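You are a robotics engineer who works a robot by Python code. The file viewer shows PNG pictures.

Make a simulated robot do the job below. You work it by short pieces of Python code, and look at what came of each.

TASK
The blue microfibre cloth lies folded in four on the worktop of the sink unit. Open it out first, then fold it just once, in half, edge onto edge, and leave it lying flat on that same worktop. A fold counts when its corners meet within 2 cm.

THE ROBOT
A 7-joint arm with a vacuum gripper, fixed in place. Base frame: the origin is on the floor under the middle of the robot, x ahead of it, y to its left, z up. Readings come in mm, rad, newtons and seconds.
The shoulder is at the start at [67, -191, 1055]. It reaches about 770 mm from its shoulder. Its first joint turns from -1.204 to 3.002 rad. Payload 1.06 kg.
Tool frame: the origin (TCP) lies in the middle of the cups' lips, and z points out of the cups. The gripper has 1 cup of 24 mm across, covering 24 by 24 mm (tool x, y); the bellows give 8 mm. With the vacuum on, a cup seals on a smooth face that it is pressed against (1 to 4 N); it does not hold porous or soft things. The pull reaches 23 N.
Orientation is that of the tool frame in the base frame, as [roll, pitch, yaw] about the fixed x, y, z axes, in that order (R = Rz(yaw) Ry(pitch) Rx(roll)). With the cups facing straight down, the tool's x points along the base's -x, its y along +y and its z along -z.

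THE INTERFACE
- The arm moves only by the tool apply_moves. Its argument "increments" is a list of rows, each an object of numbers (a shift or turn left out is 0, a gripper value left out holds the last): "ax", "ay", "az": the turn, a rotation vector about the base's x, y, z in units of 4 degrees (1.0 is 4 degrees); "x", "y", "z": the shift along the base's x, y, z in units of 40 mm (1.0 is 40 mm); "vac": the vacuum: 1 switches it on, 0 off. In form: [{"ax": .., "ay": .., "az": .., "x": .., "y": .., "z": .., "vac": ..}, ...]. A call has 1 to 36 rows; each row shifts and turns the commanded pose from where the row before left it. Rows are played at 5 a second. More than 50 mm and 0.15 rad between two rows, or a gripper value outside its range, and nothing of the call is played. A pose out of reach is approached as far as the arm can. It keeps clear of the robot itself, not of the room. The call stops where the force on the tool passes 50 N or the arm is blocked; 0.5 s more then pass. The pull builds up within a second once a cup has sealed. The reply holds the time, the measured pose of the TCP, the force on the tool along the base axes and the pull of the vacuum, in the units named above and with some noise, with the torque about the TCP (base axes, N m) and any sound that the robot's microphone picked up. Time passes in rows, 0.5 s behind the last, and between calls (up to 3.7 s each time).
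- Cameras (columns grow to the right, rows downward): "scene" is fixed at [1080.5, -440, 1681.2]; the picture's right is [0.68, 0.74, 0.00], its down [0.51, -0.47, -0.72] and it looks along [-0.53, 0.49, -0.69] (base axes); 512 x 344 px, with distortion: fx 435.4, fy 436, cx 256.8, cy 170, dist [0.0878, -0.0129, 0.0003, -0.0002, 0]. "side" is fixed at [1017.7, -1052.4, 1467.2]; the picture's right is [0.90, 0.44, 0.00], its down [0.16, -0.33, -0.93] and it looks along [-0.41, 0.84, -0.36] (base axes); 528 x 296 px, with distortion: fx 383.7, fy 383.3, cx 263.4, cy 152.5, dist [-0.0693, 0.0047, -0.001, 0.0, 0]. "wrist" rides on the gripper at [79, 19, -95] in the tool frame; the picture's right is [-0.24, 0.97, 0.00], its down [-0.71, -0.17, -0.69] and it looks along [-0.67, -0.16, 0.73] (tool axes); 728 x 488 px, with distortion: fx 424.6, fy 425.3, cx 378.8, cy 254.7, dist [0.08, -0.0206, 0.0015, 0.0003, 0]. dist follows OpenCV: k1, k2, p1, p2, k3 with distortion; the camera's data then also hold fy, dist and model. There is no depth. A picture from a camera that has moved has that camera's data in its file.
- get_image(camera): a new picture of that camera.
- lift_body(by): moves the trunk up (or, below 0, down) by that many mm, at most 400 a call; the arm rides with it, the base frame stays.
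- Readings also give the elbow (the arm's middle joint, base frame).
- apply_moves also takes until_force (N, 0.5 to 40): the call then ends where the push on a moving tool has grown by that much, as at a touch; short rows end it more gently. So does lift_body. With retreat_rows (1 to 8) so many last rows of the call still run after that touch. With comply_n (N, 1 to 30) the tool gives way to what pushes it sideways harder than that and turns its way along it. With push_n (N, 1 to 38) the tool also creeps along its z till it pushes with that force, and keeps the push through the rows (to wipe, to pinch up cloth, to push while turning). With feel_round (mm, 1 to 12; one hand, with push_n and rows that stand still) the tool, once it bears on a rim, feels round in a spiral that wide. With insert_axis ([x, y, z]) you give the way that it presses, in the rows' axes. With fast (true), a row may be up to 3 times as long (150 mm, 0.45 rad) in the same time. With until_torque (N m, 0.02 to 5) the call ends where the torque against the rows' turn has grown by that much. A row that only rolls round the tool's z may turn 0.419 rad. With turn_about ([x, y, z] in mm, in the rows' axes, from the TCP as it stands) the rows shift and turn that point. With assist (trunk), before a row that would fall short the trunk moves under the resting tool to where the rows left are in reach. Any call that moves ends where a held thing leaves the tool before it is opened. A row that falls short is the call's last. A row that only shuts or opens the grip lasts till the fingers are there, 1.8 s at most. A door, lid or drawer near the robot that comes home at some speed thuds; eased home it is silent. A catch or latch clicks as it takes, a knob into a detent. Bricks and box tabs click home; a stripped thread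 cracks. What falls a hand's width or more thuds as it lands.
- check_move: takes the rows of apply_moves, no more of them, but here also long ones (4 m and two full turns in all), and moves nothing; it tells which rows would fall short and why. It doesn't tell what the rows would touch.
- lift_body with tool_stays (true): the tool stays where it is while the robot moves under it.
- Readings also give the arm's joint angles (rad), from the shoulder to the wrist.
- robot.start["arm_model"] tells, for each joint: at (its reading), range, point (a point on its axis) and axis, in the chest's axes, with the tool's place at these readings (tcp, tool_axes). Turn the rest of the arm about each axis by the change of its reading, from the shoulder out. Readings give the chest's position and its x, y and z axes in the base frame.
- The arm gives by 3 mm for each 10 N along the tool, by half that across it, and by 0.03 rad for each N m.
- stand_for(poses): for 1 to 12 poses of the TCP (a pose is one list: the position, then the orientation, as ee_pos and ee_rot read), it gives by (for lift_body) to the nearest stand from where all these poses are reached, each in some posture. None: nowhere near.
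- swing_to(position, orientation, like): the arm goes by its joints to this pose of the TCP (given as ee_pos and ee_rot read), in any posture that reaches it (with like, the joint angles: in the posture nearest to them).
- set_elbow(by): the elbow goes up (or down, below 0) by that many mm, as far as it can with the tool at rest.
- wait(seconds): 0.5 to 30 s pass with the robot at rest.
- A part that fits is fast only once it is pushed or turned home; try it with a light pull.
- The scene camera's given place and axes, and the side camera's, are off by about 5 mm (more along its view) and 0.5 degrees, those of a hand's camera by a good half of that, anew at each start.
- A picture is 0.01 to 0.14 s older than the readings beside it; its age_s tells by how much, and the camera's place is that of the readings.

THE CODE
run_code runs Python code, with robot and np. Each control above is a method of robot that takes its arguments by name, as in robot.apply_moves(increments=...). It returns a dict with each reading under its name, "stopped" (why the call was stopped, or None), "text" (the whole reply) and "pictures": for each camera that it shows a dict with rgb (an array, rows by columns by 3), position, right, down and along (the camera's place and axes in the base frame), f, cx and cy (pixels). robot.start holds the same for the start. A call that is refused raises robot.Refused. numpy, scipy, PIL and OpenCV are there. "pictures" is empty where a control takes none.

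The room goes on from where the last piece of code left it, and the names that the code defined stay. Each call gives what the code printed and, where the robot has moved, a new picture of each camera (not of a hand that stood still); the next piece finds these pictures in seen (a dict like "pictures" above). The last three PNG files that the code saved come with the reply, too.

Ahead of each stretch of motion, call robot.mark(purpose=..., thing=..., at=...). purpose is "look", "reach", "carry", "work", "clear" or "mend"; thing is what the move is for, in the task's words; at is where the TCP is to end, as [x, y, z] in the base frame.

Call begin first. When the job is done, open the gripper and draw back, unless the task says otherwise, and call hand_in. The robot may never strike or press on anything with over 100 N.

Request:
begin()

```text
The code runs in /workdir/runs/start0.
time_s: 0.0
ee_pos: [349.5, -194.2, 1163.5]
ee_rot: [3.14, 0.0, 3.14]
contact_force: [-0.2, 0.2, 0.7]
wrist_torque: [0.01, -0.02, 0.03]
pull: 0.1
joint angles: [2.927, 0.864, -1.724, 1.63, -0.974, 2.011, -2.279]
elbow: [216.1, -403.8, 1214.8]
trunk travel left (down, up): [-350.0, 142.0]
chest position: [49.3, 0.8, 1064.3]
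chest axes: [[0.8688, 0.0, -0.4952], [0.0, 1.0, 0.0], [0.4952, 0.0, 0.8688]]
at 0 s; pictures: scene, wrist, side
```

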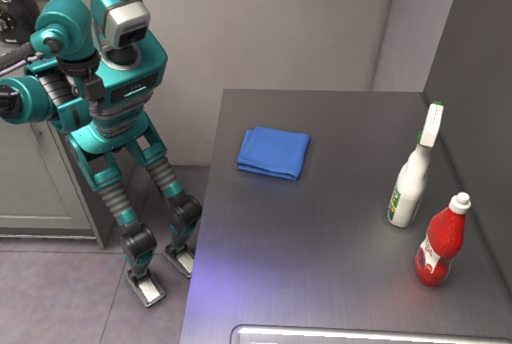

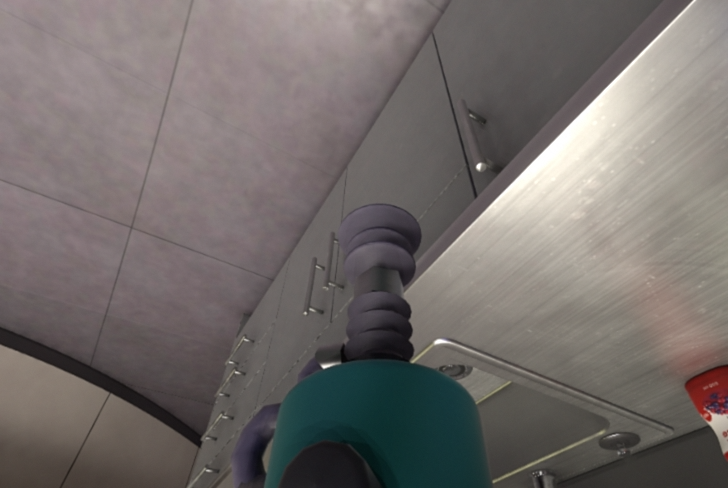

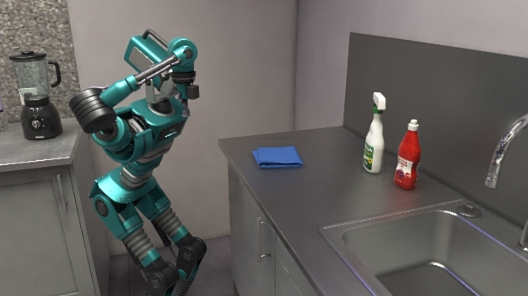

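```python
import cv2, json
from PIL import Image
s=robot.start
print(s.keys())
print(s['text'])
print(s['arm_model'])
for k,p in s['pictures'].items():
    print(k,{a:(b if a!='rgb' else b.shape) for a,b in p.items()})
def crop(p,x0,y0,x1,y1,z,name):
    im=Image.fromarray(p['rgb'][y0:y1,x0:x1]).resize(((x1-x0)*z,(y1-y0)*z),Image.BICUBIC); im.save(name)
crop(s['pictures']['scene'],220,110,330,195,9,'a.png')
crop(s['pictures']['side'],235,130,320,185,12,'b.png')
```

```text
dict_keys(['stopped', 'text', 'time_s', 'ee_pos', 'ee_rot', 'contact_force', 'wrist_torque', 'pull', 'joint angles', 'elbow', 'trunk travel left (down, up)', 'chest position', 'chest axes', 'pictures', 'arm_model'])
time_s: 0.0
ee_pos: [349.5, -194.2, 1163.5]
ee_rot: [3.14, 0.0, 3.14]
contact_force: [-0.2, 0.2, 0.7]
wrist_torque: [0.01, -0.02, 0.03]
pull: 0.1
joint angles: [2.927, 0.864, -1.724, 1.63, -0.974, 2.011, -2.279]
elbow: [216.1, -403.8, 1214.8]
trunk travel left (down, up): [-350.0, 142.0]
chest position: [49.3, 0.8, 1064.3]
chest axes: [[0.8688, 0.0, -0.4952], [0.0, 1.0, 0.0], [0.4952, 0.0, 0.8688]]
{'at': [2.92692, 0.86446, -1.72526, 1.63031, -0.97337, 2.00992, -2.2794], 'range': [[-1.15192, 2.96706], [-0.40143, 2.56563], [-2.56563, 2.56563], [0.03491, 2.51327], [-2.86234, 2.86234], [-2.00713, 2.00713], [-3.00197, 3.00197]], 'point': [[20.0, -124.4, 0.0], [20.0, -191.4, 0.0], [32.5, -260.3, 57.4], [70.6, -402.4, 211.4], [102.0, -362.1, 289.8], [120.0, -193.6, 393.0], [147.3, -193.5, 345.3]], 'axis': [[0.0, -1.0, 0.0], [0.9771, 0.0, -0.213], [0.1382, -0.7608, 0.6341], [-0.9405, 0.0998, 0.3248], [0.3016, 0.6854, 0.6628], [-0.6585, 0.6525, -0.3751], [0.4959, 0.0012, -0.8684]], 'slides': [False, False, False, False, False, False, False], 'tcp': [210.7, -193.4, 234.1], 'tool_axes': [[-0.8684, 0.0023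, -0.4959], [0.0014, 1.0, 0.0021], [0.4959, 0.0012, -0.8684]]}
scene {'position': array([1080.5, -440. , 1681.2]), 'right': array([0.6775, 0.7355, 0.    ]), 'down': array([ 0.5106, -0.4703, -0.7198]), 'along': array([-0.5294,  0.4877, -0.6942]), 'f': 435.4, 'cx': 256.8, 'cy': 170.0, 'fy': 436.0, 'dist': array([ 0.0878, -0.0129,  0.0003, -0.0002,  0.    ]), 'model': 'radial', 'age_s': 0.05, 'rgb': (344, 512, 3)}
wrist {'position': array([ 268.3, -173.6, 1257.1]), 'right': array([ 2.392e-01,  9.710e-01, -4.000e-04]), 'down': array([ 0.7073, -0.1739,  0.6851]), 'along': array([ 0.6652, -0.1642, -0.7284]), 'f': 424.6, 'cx': 378.8, 'cy': 254.7, 'fy': 425.3, 'dist': array([ 0.08  , -0.0206,  0.0015,  0.0003,  0.    ]), 'model': 'radial', 'age_s': 0.031, 'rgb': (488, 728, 3)}
side {'position': array([ 1017.7, -1052.4,  1467.2]), 'right': array([0.898 , 0.4399, 0.    ]), 'down': array([ 0.16  , -0.3267, -0.9315]), 'along': array([-0.4098,  0.8365, -0.3638]), 'f': 383.7, 'cx': 263.4, 'cy': 152.5, 'fy': 383.3, 'dist': array([-0.0693,  0.0047, -0.001 ,  0.    ,  0.    ]), 'model': 'radial', 'age_s': 0.027, 'rgb': (296, 528, 3)}
at 0 s; pictures: a.png, b.png
```

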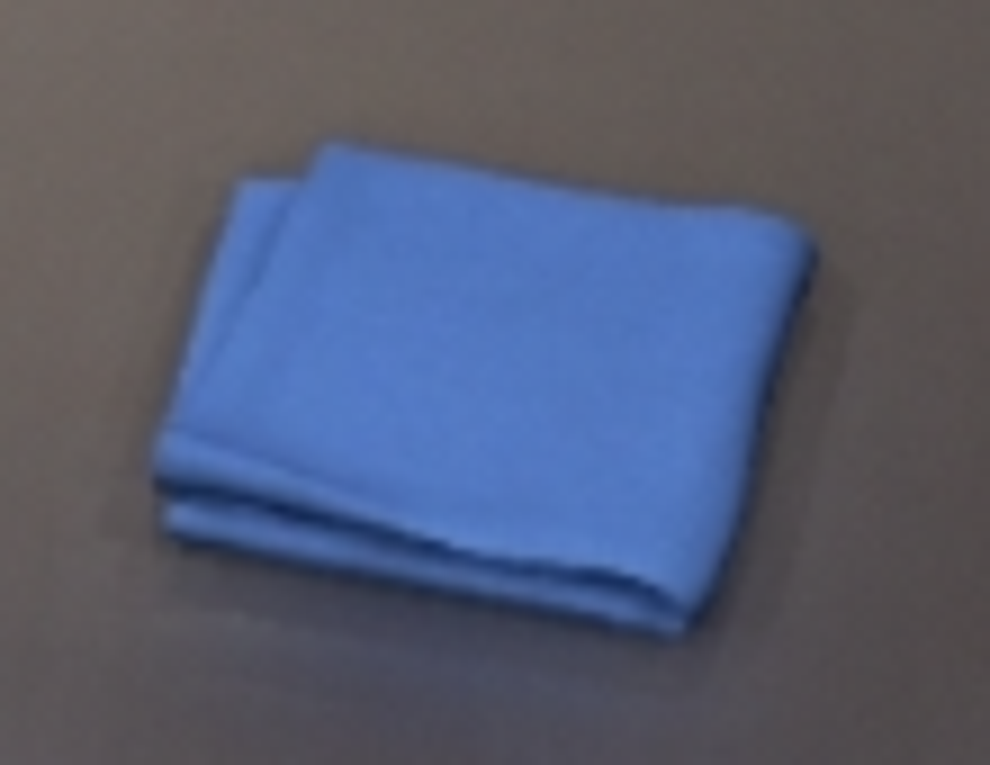

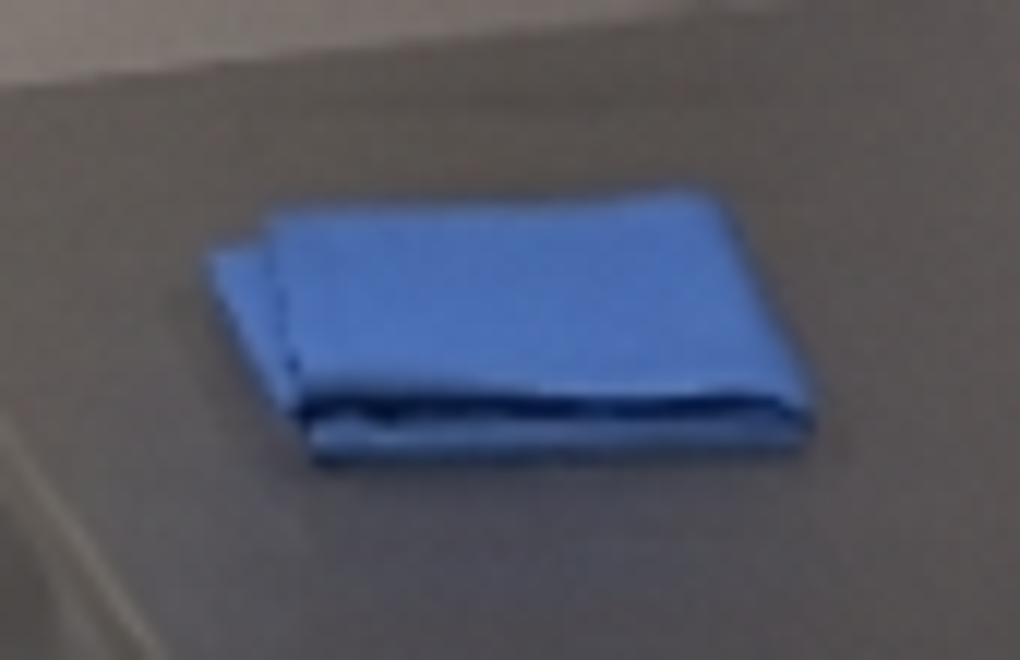

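```python
def K(p): return np.array([[p['f'],0,p['cx']],[0,p.get('fy',p['f']),p['cy']],[0,0,1.]])
def Rm(p):
    R=np.array([p['right'],p['down'],p['along']],float); u,_,v=np.linalg.svd(R); return u@v
def ray(p,uv):
    n=cv2.undistortPoints(np.array([[uv]],float),K(p),np.array(p['dist'],float))[0,0]
    d=Rm(p).T@np.array([n[0],n[1],1]); return np.array(p['position'],float),d/np.linalg.norm(d)
def proj(p,X):
    X=np.atleast_2d(np.array(X,float)); c=(X-p['position'])@Rm(p).T
    return cv2.projectPoints(c,np.zeros(3),np.zeros(3),K(p),np.array(p['dist'],float))[0][:,0]
def onz(p,uv,z):
    o,d=ray(p,uv); return o+d*(z-o[2])/d[2]
def tri(*obs):
    A=np.zeros((3,3));b=np.zeros(3);rs=[]
    for p,uv in obs:
        o,d=ray(p,uv);M=np.eye(3)-np.outer(d,d);A+=M;b+=M@o;rs.append((o,M))
    X=np.linalg.solve(A,b);return X.round(1),[round(np.linalg.norm(M@(X-o)),1) for o,M in rs]
sc=s['pictures']['scene'];sd=s['pictures']['side']
A=lambda x,y:(220+(x+.5)/9-.5,110+(y+.5)/9-.5)
B=lambda x,y:(235+(x+.5)/12-.5,130+(y+.5)/12-.5)
for n,a,b in [('top far left',(328,143),(270,215)),('low far left',(240,182),(207,258)),('far right',(810,230),(715,190)),('near right',(690,625),(812,440)),('near left low',(165,530),(312,455)),('near left top',(158,455),(298,395))]:
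    print(n,tri((sc,A(*a)),(sd,B(*b))))
print('corner',tri((sc,(223,89)),(sd,(218.5,140))))
def avg(cam,n=12):
    ps=[robot.get_image(camera=cam) for _ in range(n)]
    p=dict(ps[0]['pictures'][cam]); p['rgb']=np.mean([q['pictures'][cam]['rgb'].astype(float) for q in ps],0).round().astype(np.uint8); return p
r=robot.get_image(camera='scene');print(r.keys(), r['text'])
sc2=avg('scene');sd2=avg('side')
crop(sc2,0,0,512,344,3,'a.png');crop(sd2,0,0,528,296,3,'b.png');crop(sc2,220,110,330,195,9,'c.png')
```

```text
top far left (array([377.7, 202. , 936.6]), [np.float64(2.7), np.float64(2.7)])
low far left (array([368. , 175. , 929.8]), [np.float64(2.1), np.float64(2.1)])
far right (array([506. , 276.9, 940.1]), [np.float64(5.0), np.float64(5.0)])
near right (array([587.4, 145.4, 919.4]), [np.float64(1.3), np.float64(1.3)])
near left low (array([462.3,  62.6, 922.2]), [np.float64(2.3), np.float64(2.3)])
near left top (array([452.5,  70.3, 937.7]), [np.float64(0.8), np.float64(0.8)])
corner (array([153.9, 269.2, 913.2]), [np.float64(0.4), np.float64(0.4)])
dict_keys(['stopped', 'text', 'taken', 'pictures']) taken
at 0 s; pictures: a.png, b.png, c.png
```

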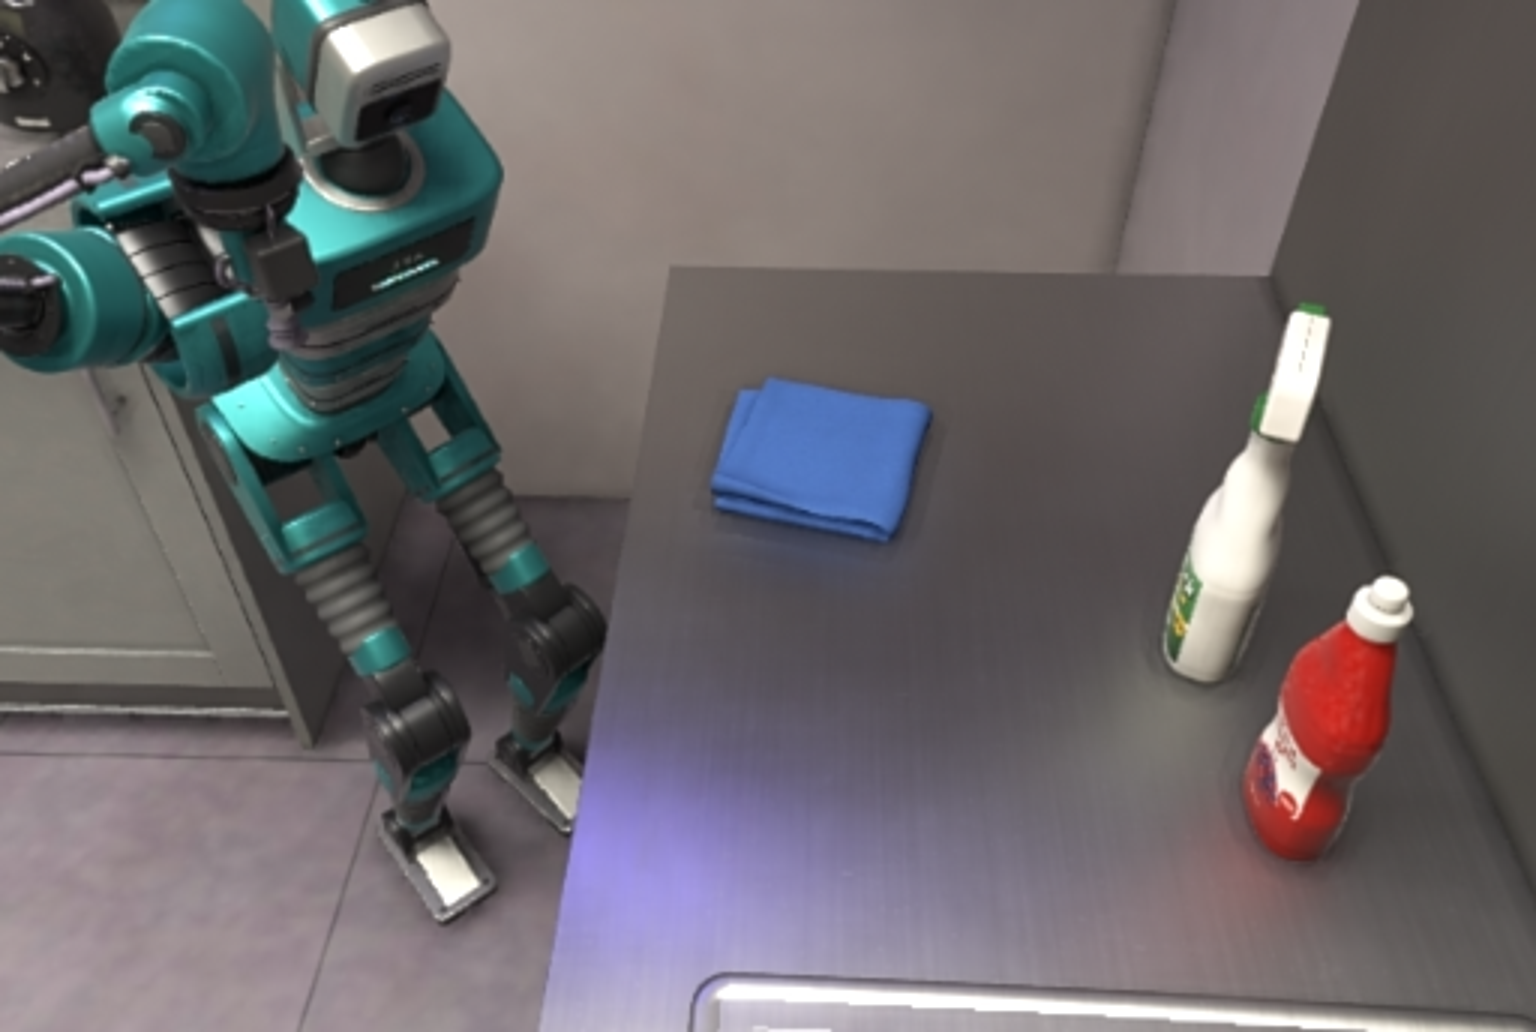

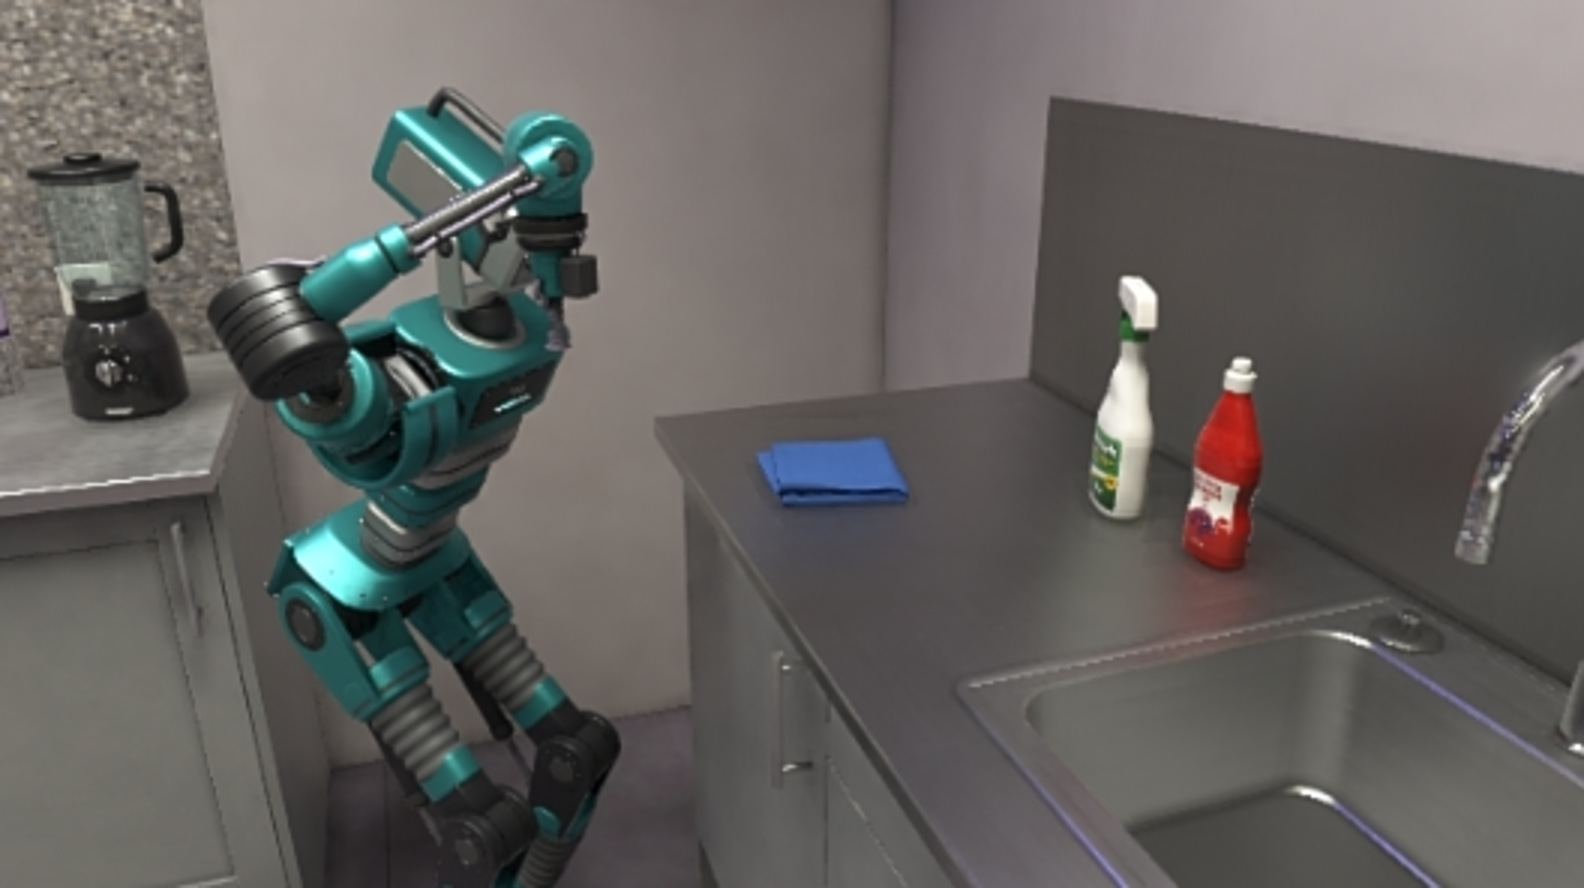

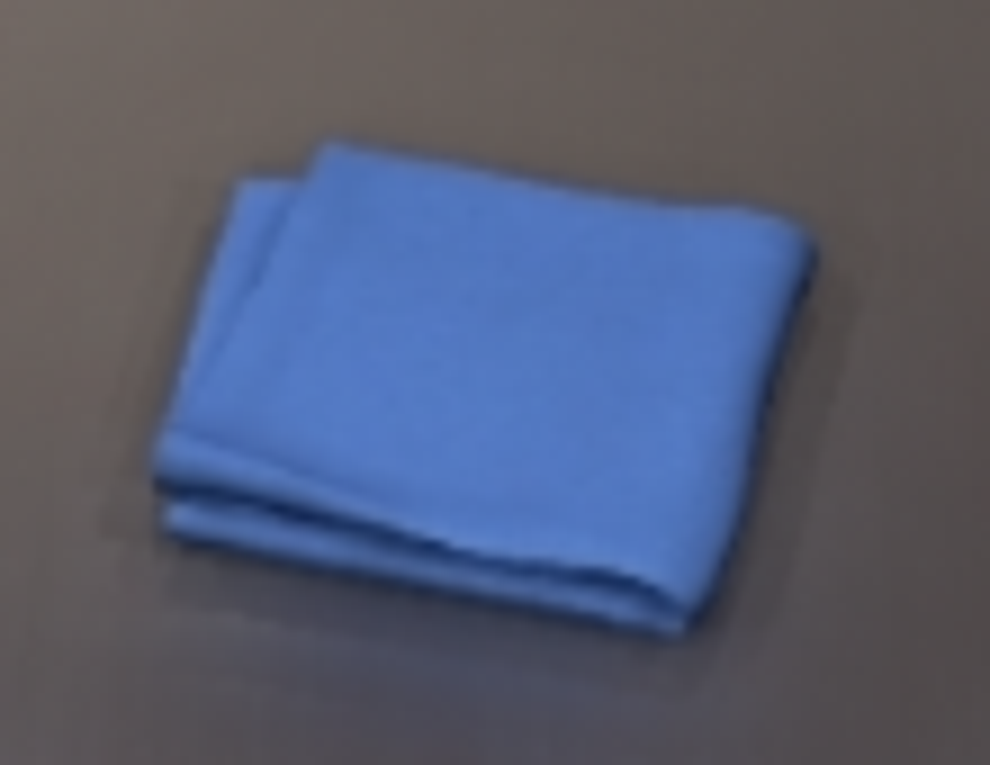

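```python
Z0=913
for n,uv in [('corner',(223,89)),('front',(180,343)),('back corner',(424,92)),('back',(511,315)),('spray base',(400,218)),('red base',(432,275)),('sink',(235,326))]:
    print(n,onz(sc,uv,Z0).round())
print(tri((sc,(424,92)),(sd,(343.5,126))), tri((sc,(461,197.5)),(sd,(413.5,120.5))), tri((sc,(235,327)),(sd,(321,228))))
def topdown(p,z,x0=100,x1=950,y0=-250,y1=600,sc_=1.2,grid=50):
    xs=np.arange(x0,x1,1/sc_);ys=np.arange(y1,y0,-1/sc_)
    X,Y=np.meshgrid(xs,ys);P=np.stack([X.ravel(),Y.ravel(),np.full(X.size,z)],1)
    c=(P-p['position'])@Rm(p).T
    x=c[:,0]/c[:,2];y=c[:,1]/c[:,2];r2=x*x+y*y;k1,k2,p1,p2,k3=p['dist'];f=1+k1*r2+k2*r2*r2
    u=(x*f+2*p1*x*y+p2*(r2+2*x*x))*p['f']+p['cx'];v=(y*f+p1*(r2+2*y*y)+2*p2*x*y)*p['fy']+p['cy']
    bad=(c[:,2]<=0)|(r2>2);u[bad]=-9
    im=cv2.remap(p['rgb'],u.reshape(X.shape).astype('f4'),v.reshape(X.shape).astype('f4'),cv2.INTER_CUBIC)
    if grid:
        ov=im.copy()
        for gx in range(int(np.ceil(x0/grid))*grid,x1,grid):
            a=int((gx-x0)*sc_);cv2.line(ov,(a,0),(a,im.shape[0]),(255,255,0),1);cv2.putText(im,str(gx),(a+2,12),0,.4,(255,255,0),1);cv2.putText(ov,str(gx),(a+2,12),0,.4,(255,255,0),1)
        for gy in range(int(np.ceil(y0/grid))*grid,y1,grid):
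            a=int((y1-gy)*sc_);cv2.line(ov,(0,a),(im.shape[1],a),(255,255,0),1);cv2.putText(im,str(gy),(2,a-2),0,.4,(255,255,0),1);cv2.putText(ov,str(gy),(2,a-2),0,.4,(255,255,0),1)
        im=cv2.addWeighted(im,.75,ov,.25,0)
    return im
Image.fromarray(topdown(sc2,Z0,100,1100,-350,750,1.0)).save('a.png')
crop(sd2,235,130,320,185,12,'b.png')
crop(sd2,150,30,220,130,9,'c.png')
```

```text
corner [154. 269. 913.]
front [ 728. -301.  913.]
back corner [589. 710. 913.]
back [1095.  184.  913.]
spray base [829. 232. 913.]
red base [955. 153. 913.]
sink [ 771. -209.  913.]
(array([586.7, 712.6, 911.5]), [np.float64(1.0), np.float64(1.0)]) (array([ 941.2,  148.5, 1136.5]), [np.float64(2.3), np.float64(2.3)]) (array([ 774.3, -211.9,  917.5]), [np.float64(0.1), np.float64(0.1)])
at 0 s; pictures: a.png, b.png, c.png
```

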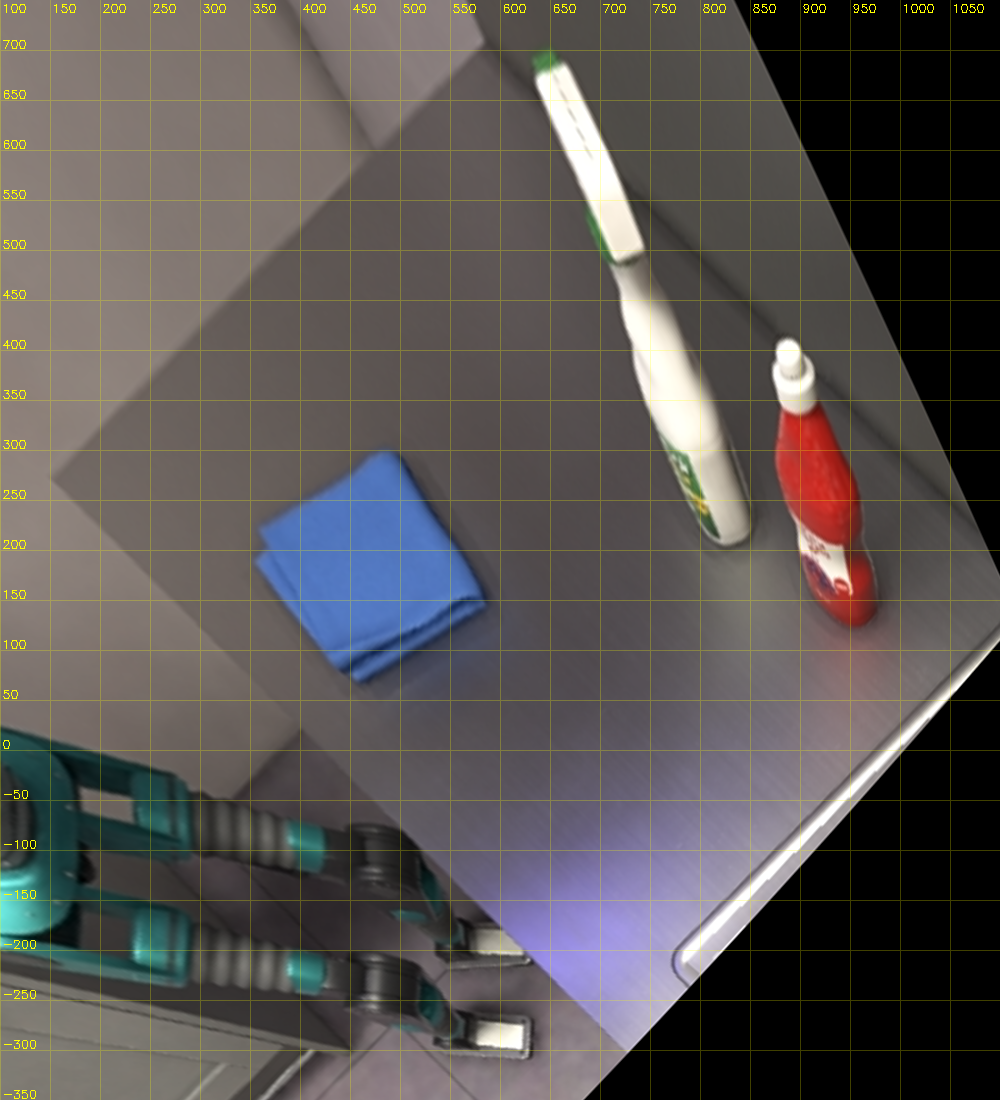

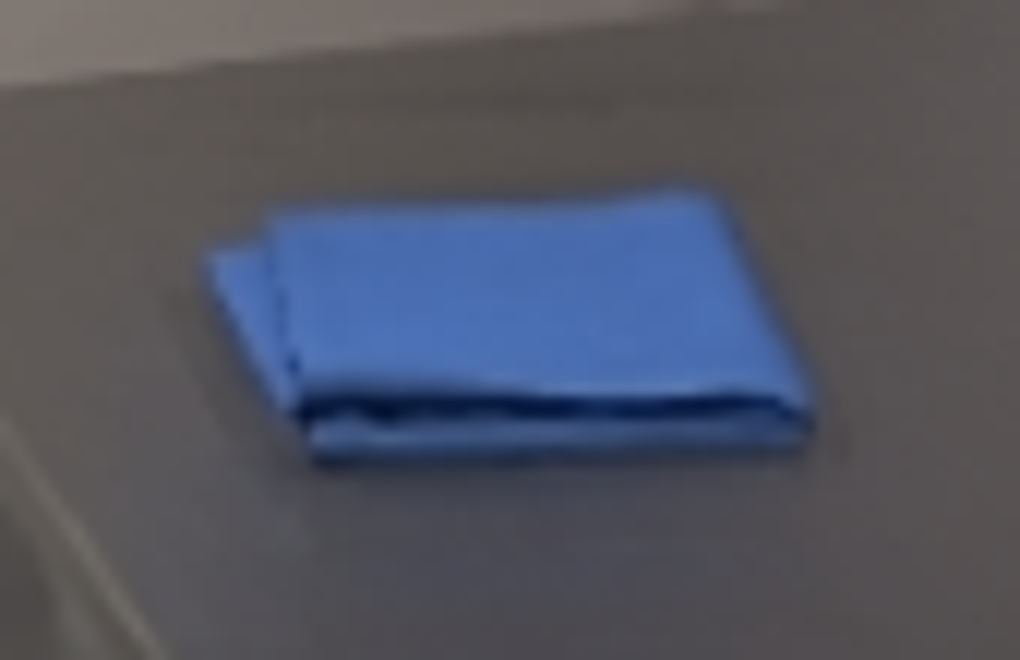

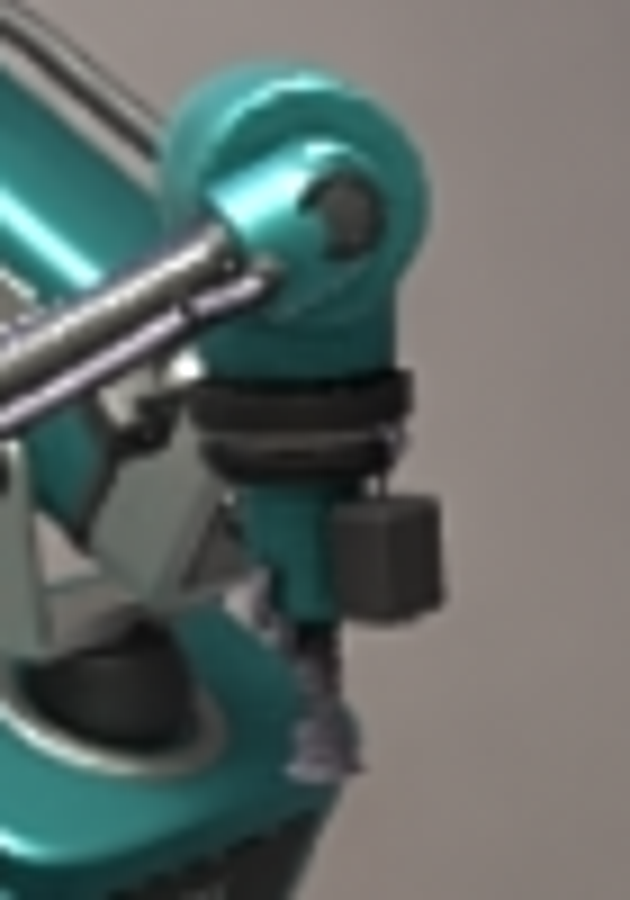

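```python
from scipy.spatial.transform import Rotation as Ro, Slerp
st={'p':np.array(s['ee_pos'],float),'R':Ro.from_euler('xyz',[np.pi,0,np.pi]),'r':s}
RD=Ro.from_euler('xyz',[np.pi,0,np.pi])
def ori(az=0,tilt=0,spin=0):
    # tool z leans from straight down toward azimuth az (deg) by tilt (deg); spin = yaw before leaning
    a=np.radians(az);ax=np.array([np.sin(a),-np.cos(a),0])
    return Ro.from_rotvec(ax*np.radians(tilt))*Ro.from_euler('z',spin,degrees=True)*RD
def row(p0,R0,p1,R1,vac=None):
    d=(np.array(p1)-p0)/40;w=np.degrees((R1*R0.inv()).as_rotvec())/4
    r=dict(x=float(d[0]),y=float(d[1]),z=float(d[2]),ax=float(w[0]),ay=float(w[1]),az=float(w[2]))
    if vac is not None:r['vac']=vac
    return r
def chk(*poses):
    p,R=st['p'],st['R'];rows=[]
    for q,Q in poses: rows.append(row(p,R,q,Q));p,R=np.array(q,float),Q
    return robot.check_move(increments=rows)
print(ori(30,45).apply([0,0,1]))
for q,Q in [((372,195,1010),RD),((385,195,935),RD),((470,180,930),RD),((520,200,930),RD),((600,300,930),ori(40,45)),((635,360,930),ori(40,65))]:
    print(q,chk((q,Q))['text'])
    print('  ',robot.stand_for(poses=[list(map(float,q))+list(Q.as_euler('xyz'))])['text'])
```

```text
[ 0.61237244  0.35355339 -0.70710678]
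(372, 195, 1010) every row is in reach
   by: 0.0
(385, 195, 935) every row is in reach
   by: 0.0
(470, 180, 930) every row is in reach
   by: 0.0
(520, 200, 930) would fall short: row 1 (row 1: joint 2 at its end (1 is at the shoulder); short by 37.0 mm and 0.0 rad; no clear posture reaches the last pose from here; it does with the tool turned by [0.524, 0.0, 0.0] rad about the base axes; with assist the robot looks for a place from which the rows are in reach)
   by: None
(600, 300, 930) would fall short: row 1 (row 1: joint 2 at its end (1 is at the shoulder); short by 42.0 mm and 0.052 rad; no clear posture reaches the last pose from here; it does with the tool turned by [0.367, -0.384, 0.035] rad about the base axes; with assist the robot looks for a place from which the rows are in reach)
   by: None
(635, 360, 930) would fall short: row 1 (row 1: joint 2 at its end (1 is at the shoulder); short by 83.0 mm and 0.14 rad; no clear posture reaches the last pose from here; with assist the robot looks for a place from which the rows are in reach)
   by: None
at 0 s; pictures: scene, wrist, side
```

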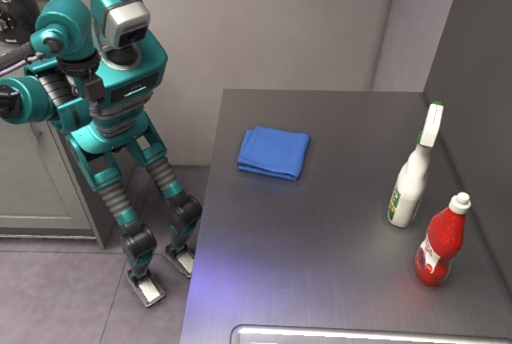

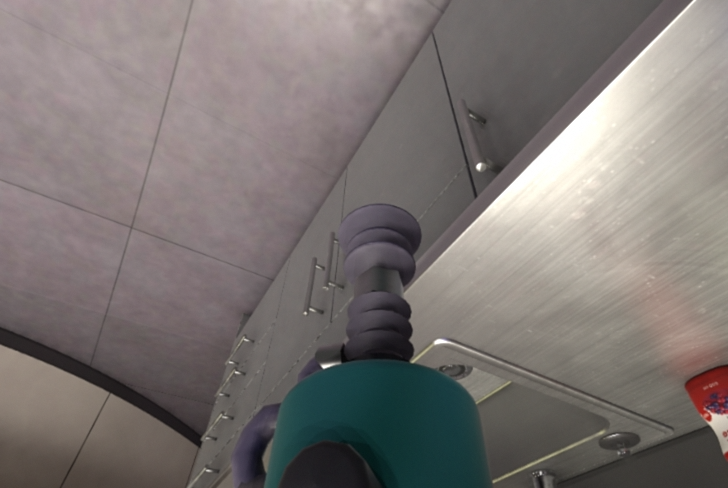

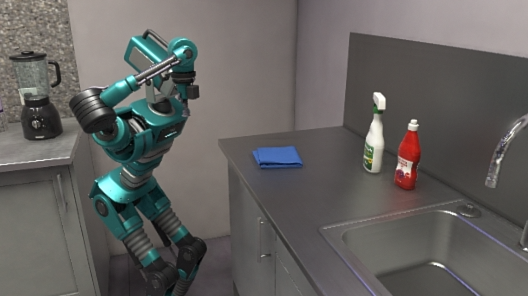

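```python
import time
SH=np.array([67,-191.])
def ok(q,Q): return 'every row is in reach' in chk((q,Q))['text']
t=time.time()
for tilt in (0,30,50,68):
    out=[]
    for az in (-10,5,20,35,50,65):
        lo,hi=350,800
        d=np.array([np.cos(np.radians(az)),np.sin(np.radians(az))])
        for i in range(6):
            m=(lo+hi)/2
            if ok((*(SH+m*d),922),ori(az,tilt)):lo=m
            else:hi=m
        out.append((az,round(lo),tuple((SH+lo*d).round().astype(int).tolist())))
    print(tilt,out,round(time.time()-t))
```

```text
0 [(-10, 540, (599, -285)), (5, 575, (640, -141)), (20, 582, (614, 8)), (35, 575, (538, 139)), (50, 540, (414, 223)), (65, 462, (262, 228))] 7
30 [(-10, 638, (696, -302)), (5, 666, (731, -133)), (20, 673, (700, 39)), (35, 666, (613, 191)), (50, 631, (473, 293)), (65, 554, (301, 311))] 14
50 [(-10, 702, (758, -313)), (5, 716, (780, -129)), (20, 723, (746, 56)), (35, 716, (653, 219)), (50, 680, (504, 330)), (65, 596, (319, 349))] 20
68 [(-10, 737, (793, -319)), (5, 744, (808, -126)), (20, 751, (773, 66)), (35, 744, (676, 236)), (50, 709, (522, 352)), (65, 631, (334, 381))] 27
at 0 s; pictures: scene, wrist, side
```

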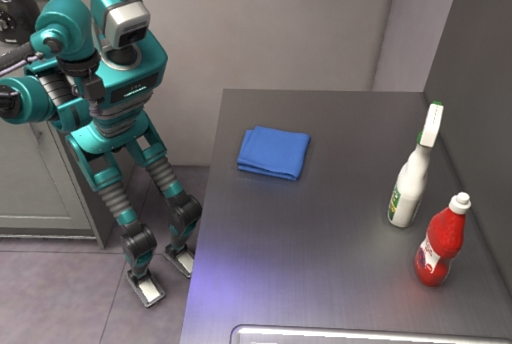

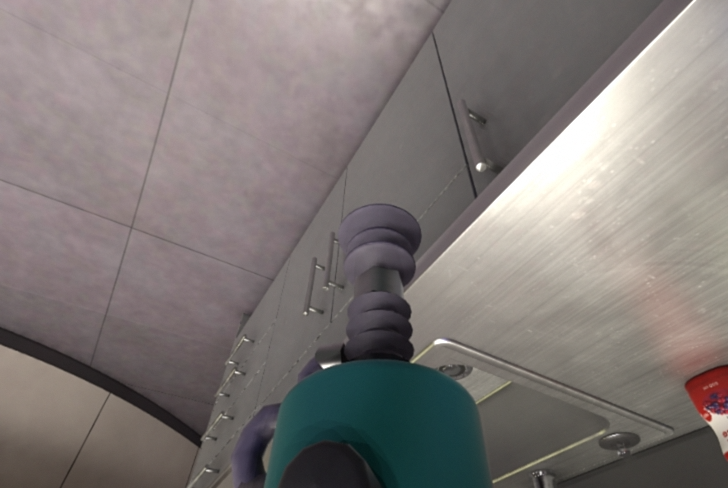

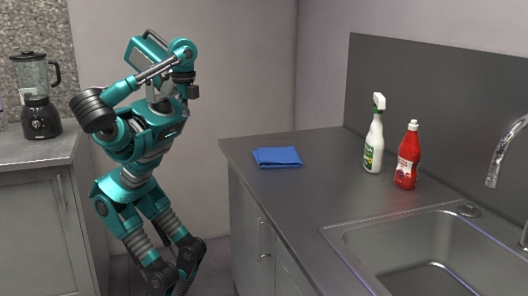

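```python
def plan(wps,v=35,w=0.11,ease=True):
    # wps: list of (pos,R); smooth time scaling along the polyline, at most v mm and w rad per row
    P=[st['p']]+[np.array(q,float) for q,_ in wps];Rs=[st['R']]+[Q for _,Q in wps]
    L=[max(np.linalg.norm(P[i+1]-P[i])/v,(Rs[i+1]*Rs[i].inv()).magnitude()/w,1e-6) for i in range(len(wps))]
    C=np.r_[0,np.cumsum(L)];T=C[-1]
    if ease and T>1.5:
        n=int(np.ceil(T+1));sp=np.ones(n);sp[0]=sp[-1]=.5
    else:
        n=max(1,int(np.ceil(T)));sp=np.ones(n)
    ts=np.clip(np.cumsum(sp)/sp.sum()*T,0,T);sl=Slerp(C,Ro.concatenate(Rs));P=np.array(P)
    return [(np.array([np.interp(t,C,P[:,k]) for k in range(3)]),sl(t)) for t in ts]
def rows_of(ps,vac=None):
    p,R=st['p'],st['R'];rows=[]
    for q,Q in ps: rows.append(row(p,R,q,Q,vac));p,R=q,Q
    return rows
def brief(r):
    print({k:r[k] for k in ('stopped','time_s','ee_pos','ee_rot','contact_force','pull','joint angles','elbow') if k in r})
    known=('time_s','ee_pos','ee_rot','contact_force','wrist_torque','pull','joint angles','elbow','trunk travel','chest ')
    for l in r['text'].split('\n'):
        if not l.startswith(known):print('  >',l)
def sync(r):
    st['p']=np.array(r['ee_pos'],float);st['R']=Ro.from_euler('xyz',r['ee_rot']);st['r']=r
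def go(wps,v=35,w=0.11,vac=None,ease=True,hold=0,force=False,**kw):
    ps=plan(wps,v,w,ease);rows=rows_of(ps,vac)+[{'x':0}]*hold
    assert len(rows)<=36,len(rows)
    c=robot.check_move(increments=rows)['text']
    if 'every row is in reach' not in c and not force:
        print('NOT MOVED',c);return None
    r=robot.apply_moves(increments=rows,**kw);brief(r)
    if r['stopped'] or kw or np.linalg.norm(np.array(r['ee_pos'])-ps[-1][0])>6: sync(r)
    else: st['p'],st['R']=ps[-1];st['r']=r
    return r
def save(p,name,rot=False,z=1):
    im=p['rgb'][::-1,::-1] if rot else p['rgb']
    Image.fromarray(im).resize((int(im.shape[1]*z),int(im.shape[0]*z)),Image.BICUBIC).save(name)
robot.mark(purpose='reach',thing='blue microfibre cloth',at=[400,110,1020])
r=go([((400,110,1020),ori(0,0,20))])
w1=avg('wrist',6);save(w1,'a.png',True,2)
```

```text
{'stopped': None, 'time_s': 2.7, 'ee_pos': [401.0, 110.4, 1018.5], 'ee_rot': [-3.14, 0.0, -2.798], 'contact_force': [0.5, 0.4, 0.5], 'pull': 0.1, 'joint angles': [2.585, -0.005, -1.775, 1.262, -1.037, 1.545, -2.278], 'elbow': [334.4, -161.5, 1195.8]}
  > joints allow a turn about the tool's z of: [5.585, -0.698]
at 3 s; pictures: scene, wrist, side, a.png
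```

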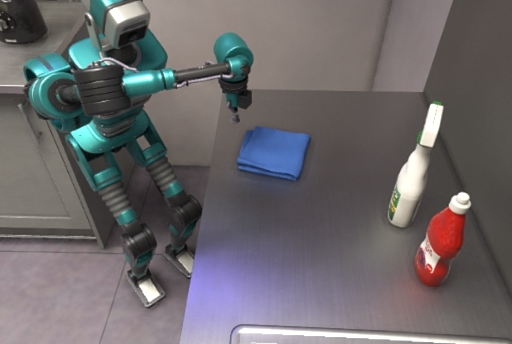

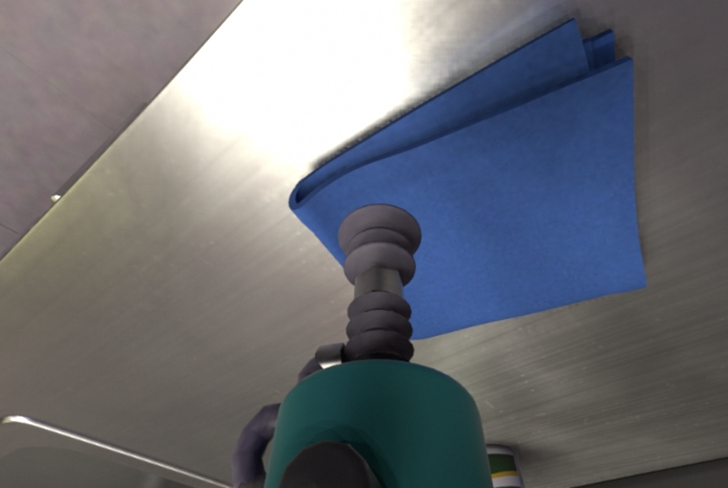

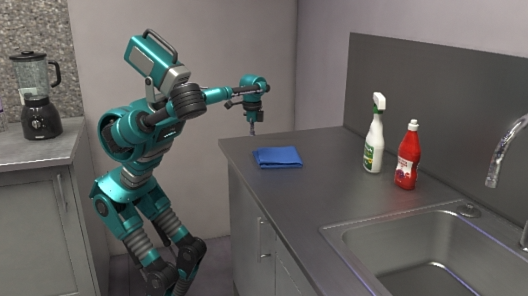

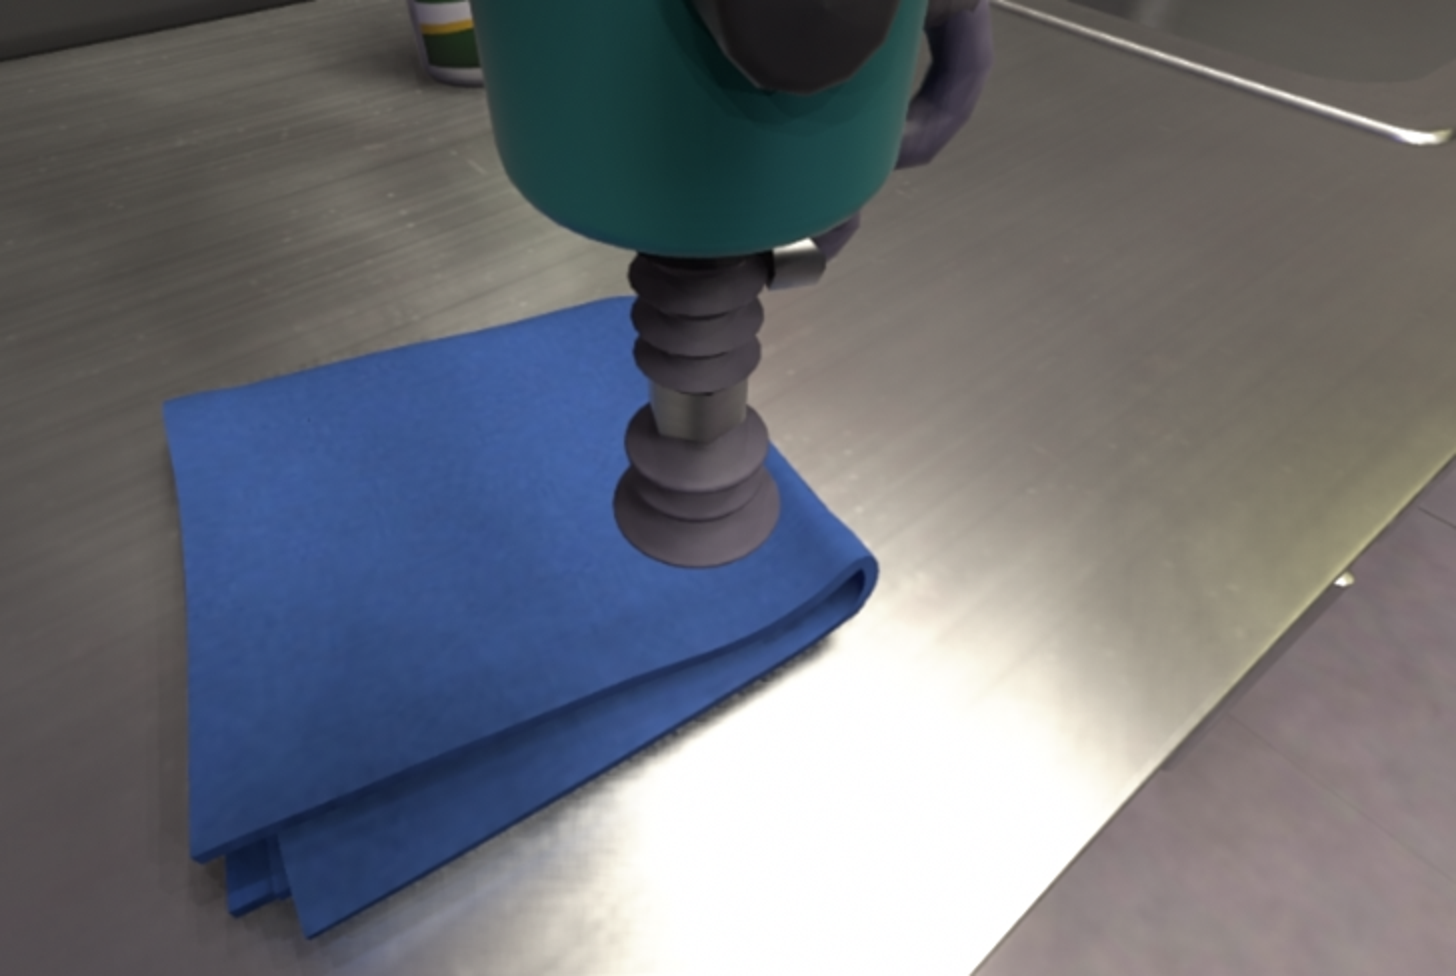

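```python
def cropr(p,x0,y0,x1,y1,z,name,gain=1.5):
    im=np.clip(p['rgb'][y0:y1,x0:x1].astype(float)*gain,0,255).astype('u1')[::-1,::-1]
    Image.fromarray(im).resize(((x1-x0)*z,(y1-y0)*z),Image.BICUBIC).save(name)
cropr(w1,500,0,660,130,7,'a.png',1.8);cropr(w1,270,120,430,250,7,'b.png',1.5)
W=lambda x,y:(727-((x+.5)/2-.5),487-((y+.5)/2-.5))
print('L1',tri((w1,W(192,855)),(sc,A(328,143)),(sd,B(270,215))))
print('L2',tri((w1,W(308,933)),(sc,A(240,182)),(sd,B(207,258))))
print('hinge1 front',tri((w1,W(878,572)),(sc,A(155,460)),(sd,B(298,395))))
print('far',tri((w1,W(165,402)),(sc,A(790,215)),(sd,B(705,190))))
for z in (915,918,922):print('L3/4',z,onz(w1,W(232,912),z).round(),onz(w1,W(230,895),z).round())
print('edge',onz(w1,W(972,975),Z0).round(),onz(w1,W(1455,455),Z0).round())
print(w1['position'])
```

```text
L1 (array([373.1, 207.8, 932.6]), [np.float64(1.0), np.float64(3.5), np.float64(3.0)])
L2 (array([363. , 181.7, 925.4]), [np.float64(1.3), np.float64(3.4), np.float64(2.5)])
hinge1 front (array([452.3,  70.1, 936.9]), [np.float64(0.5), np.float64(1.4), np.float64(1.4)])
far (array([496.4, 282.4, 935.6]), [np.float64(2.2), np.float64(2.8), np.float64(4.0)])
L3/4 915 [367. 205. 915.] [370. 207. 915.]
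L3/4 918 [367. 203. 918.] [370. 205. 918.]
L3/4 922 [366. 201. 922.] [369. 203. 922.]
edge [372.  52. 913.] [ 535. -111.  913.]
[ 320.4  102.3 1112. ]
at 3 s; pictures: a.png, b.png
```

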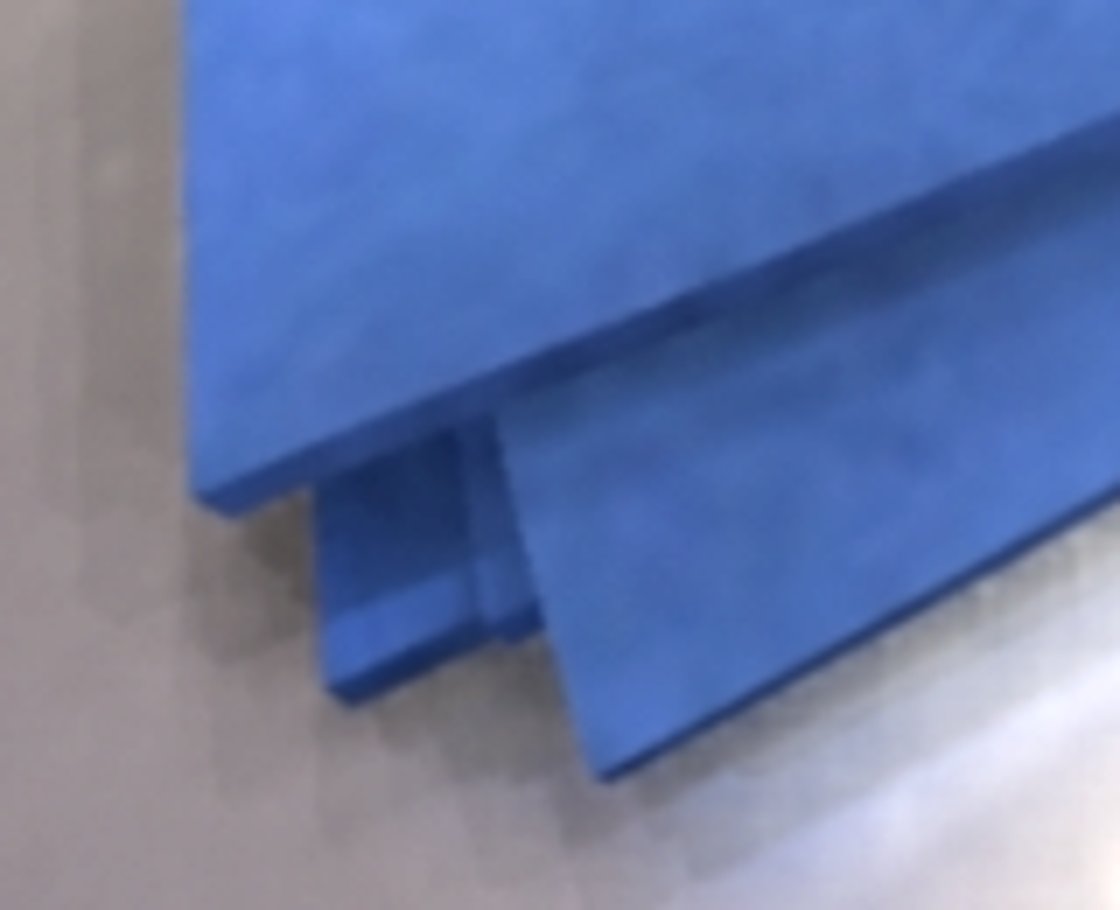

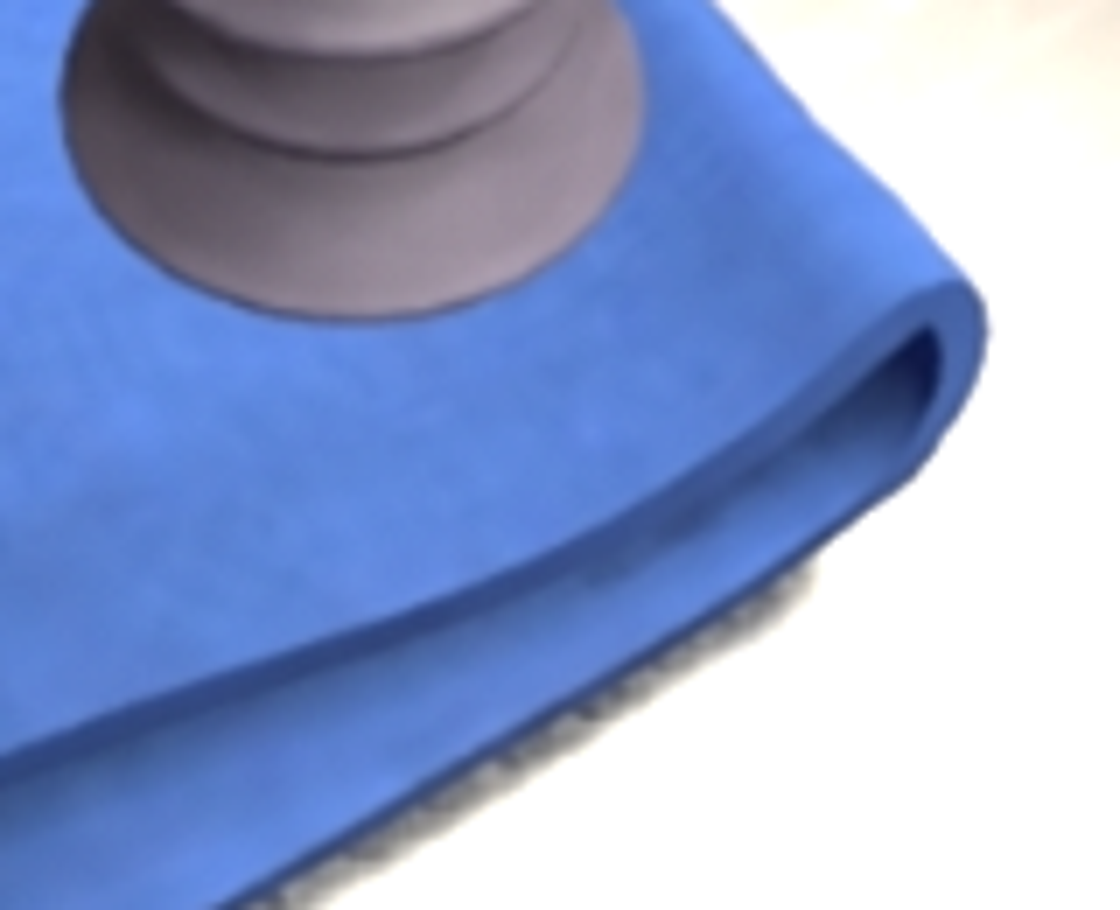

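```python
ES=np.array([1,-1,0])/2**.5;ED=np.array([1,1,0])/2**.5;O=np.array([154,269,0.])
def SD(s_,d_,h=0): return O+ES*s_+ED*d_+np.array([0,0,Z0+h])
def toSD(X): X=np.array(X,float);return np.array([(X-O)@ES,(X-O)@ED,X[2]-Z0]).round(1)
robot.mark(purpose='reach',thing='blue microfibre cloth',at=[465,170,925])
r=go([((460,165,965),ori(0,0,20)),((465,170,945),ori(0,0,20))])
r=go([((465,170,914),ori(0,0,20))],v=3,vac=1,ease=False,until_force=2.5)
r=robot.wait(seconds=1.0);brief(r)
```

```text
{'stopped': None, 'time_s': 4.2, 'ee_pos': [463.9, 170.2, 945.0], 'ee_rot': [-3.14, 0.0, -2.798], 'contact_force': [0.6, -0.6, 0.2], 'pull': 0.0, 'joint angles': [2.379, -0.284, -1.878, 0.759, -1.096, 1.52, -2.499], 'elbow': [339.8, -80.5, 1128.1]}
  > joints allow a turn about the tool's z of: [5.585, -0.524]
{'stopped': "stopped in row 11: the force on the tool changed by as much as was asked; the commanded pose now lies on the row's line, as far along as the tool got", 'time_s': 6.9, 'ee_pos': [464.3, 171.0, 921.2], 'ee_rot': [-3.14, 0.0, -2.798], 'contact_force': [-0.3, 0.6, 1.5], 'pull': 0.0, 'joint angles': [2.337, -0.281, -1.895, 0.782, -1.122, 1.477, -2.484], 'elbow': [344.6, -83.2, 1113.9]}
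  > joints allow a turn about the tool's z of: [5.585, -0.524]
  > stopped in row 11: the force on the tool changed by as much as was asked; the commanded pose now lies on the row's line, as far along as the tool got
{'stopped': None, 'time_s': 7.9, 'ee_pos': [464.2, 171.0, 921.3], 'ee_rot': [-3.14, 0.0, -2.798], 'contact_force': [-0.9, 0.3, 2.7], 'pull': 0.0, 'joint angles': [2.337, -0.281, -1.894, 0.782, -1.122, 1.477, -2.484], 'elbow': [341.0, -82.3, 1117.3]}
  > mean force: [0.09, 0.21, 2.52]
at 8 s; pictures: scene, wrist, side
```

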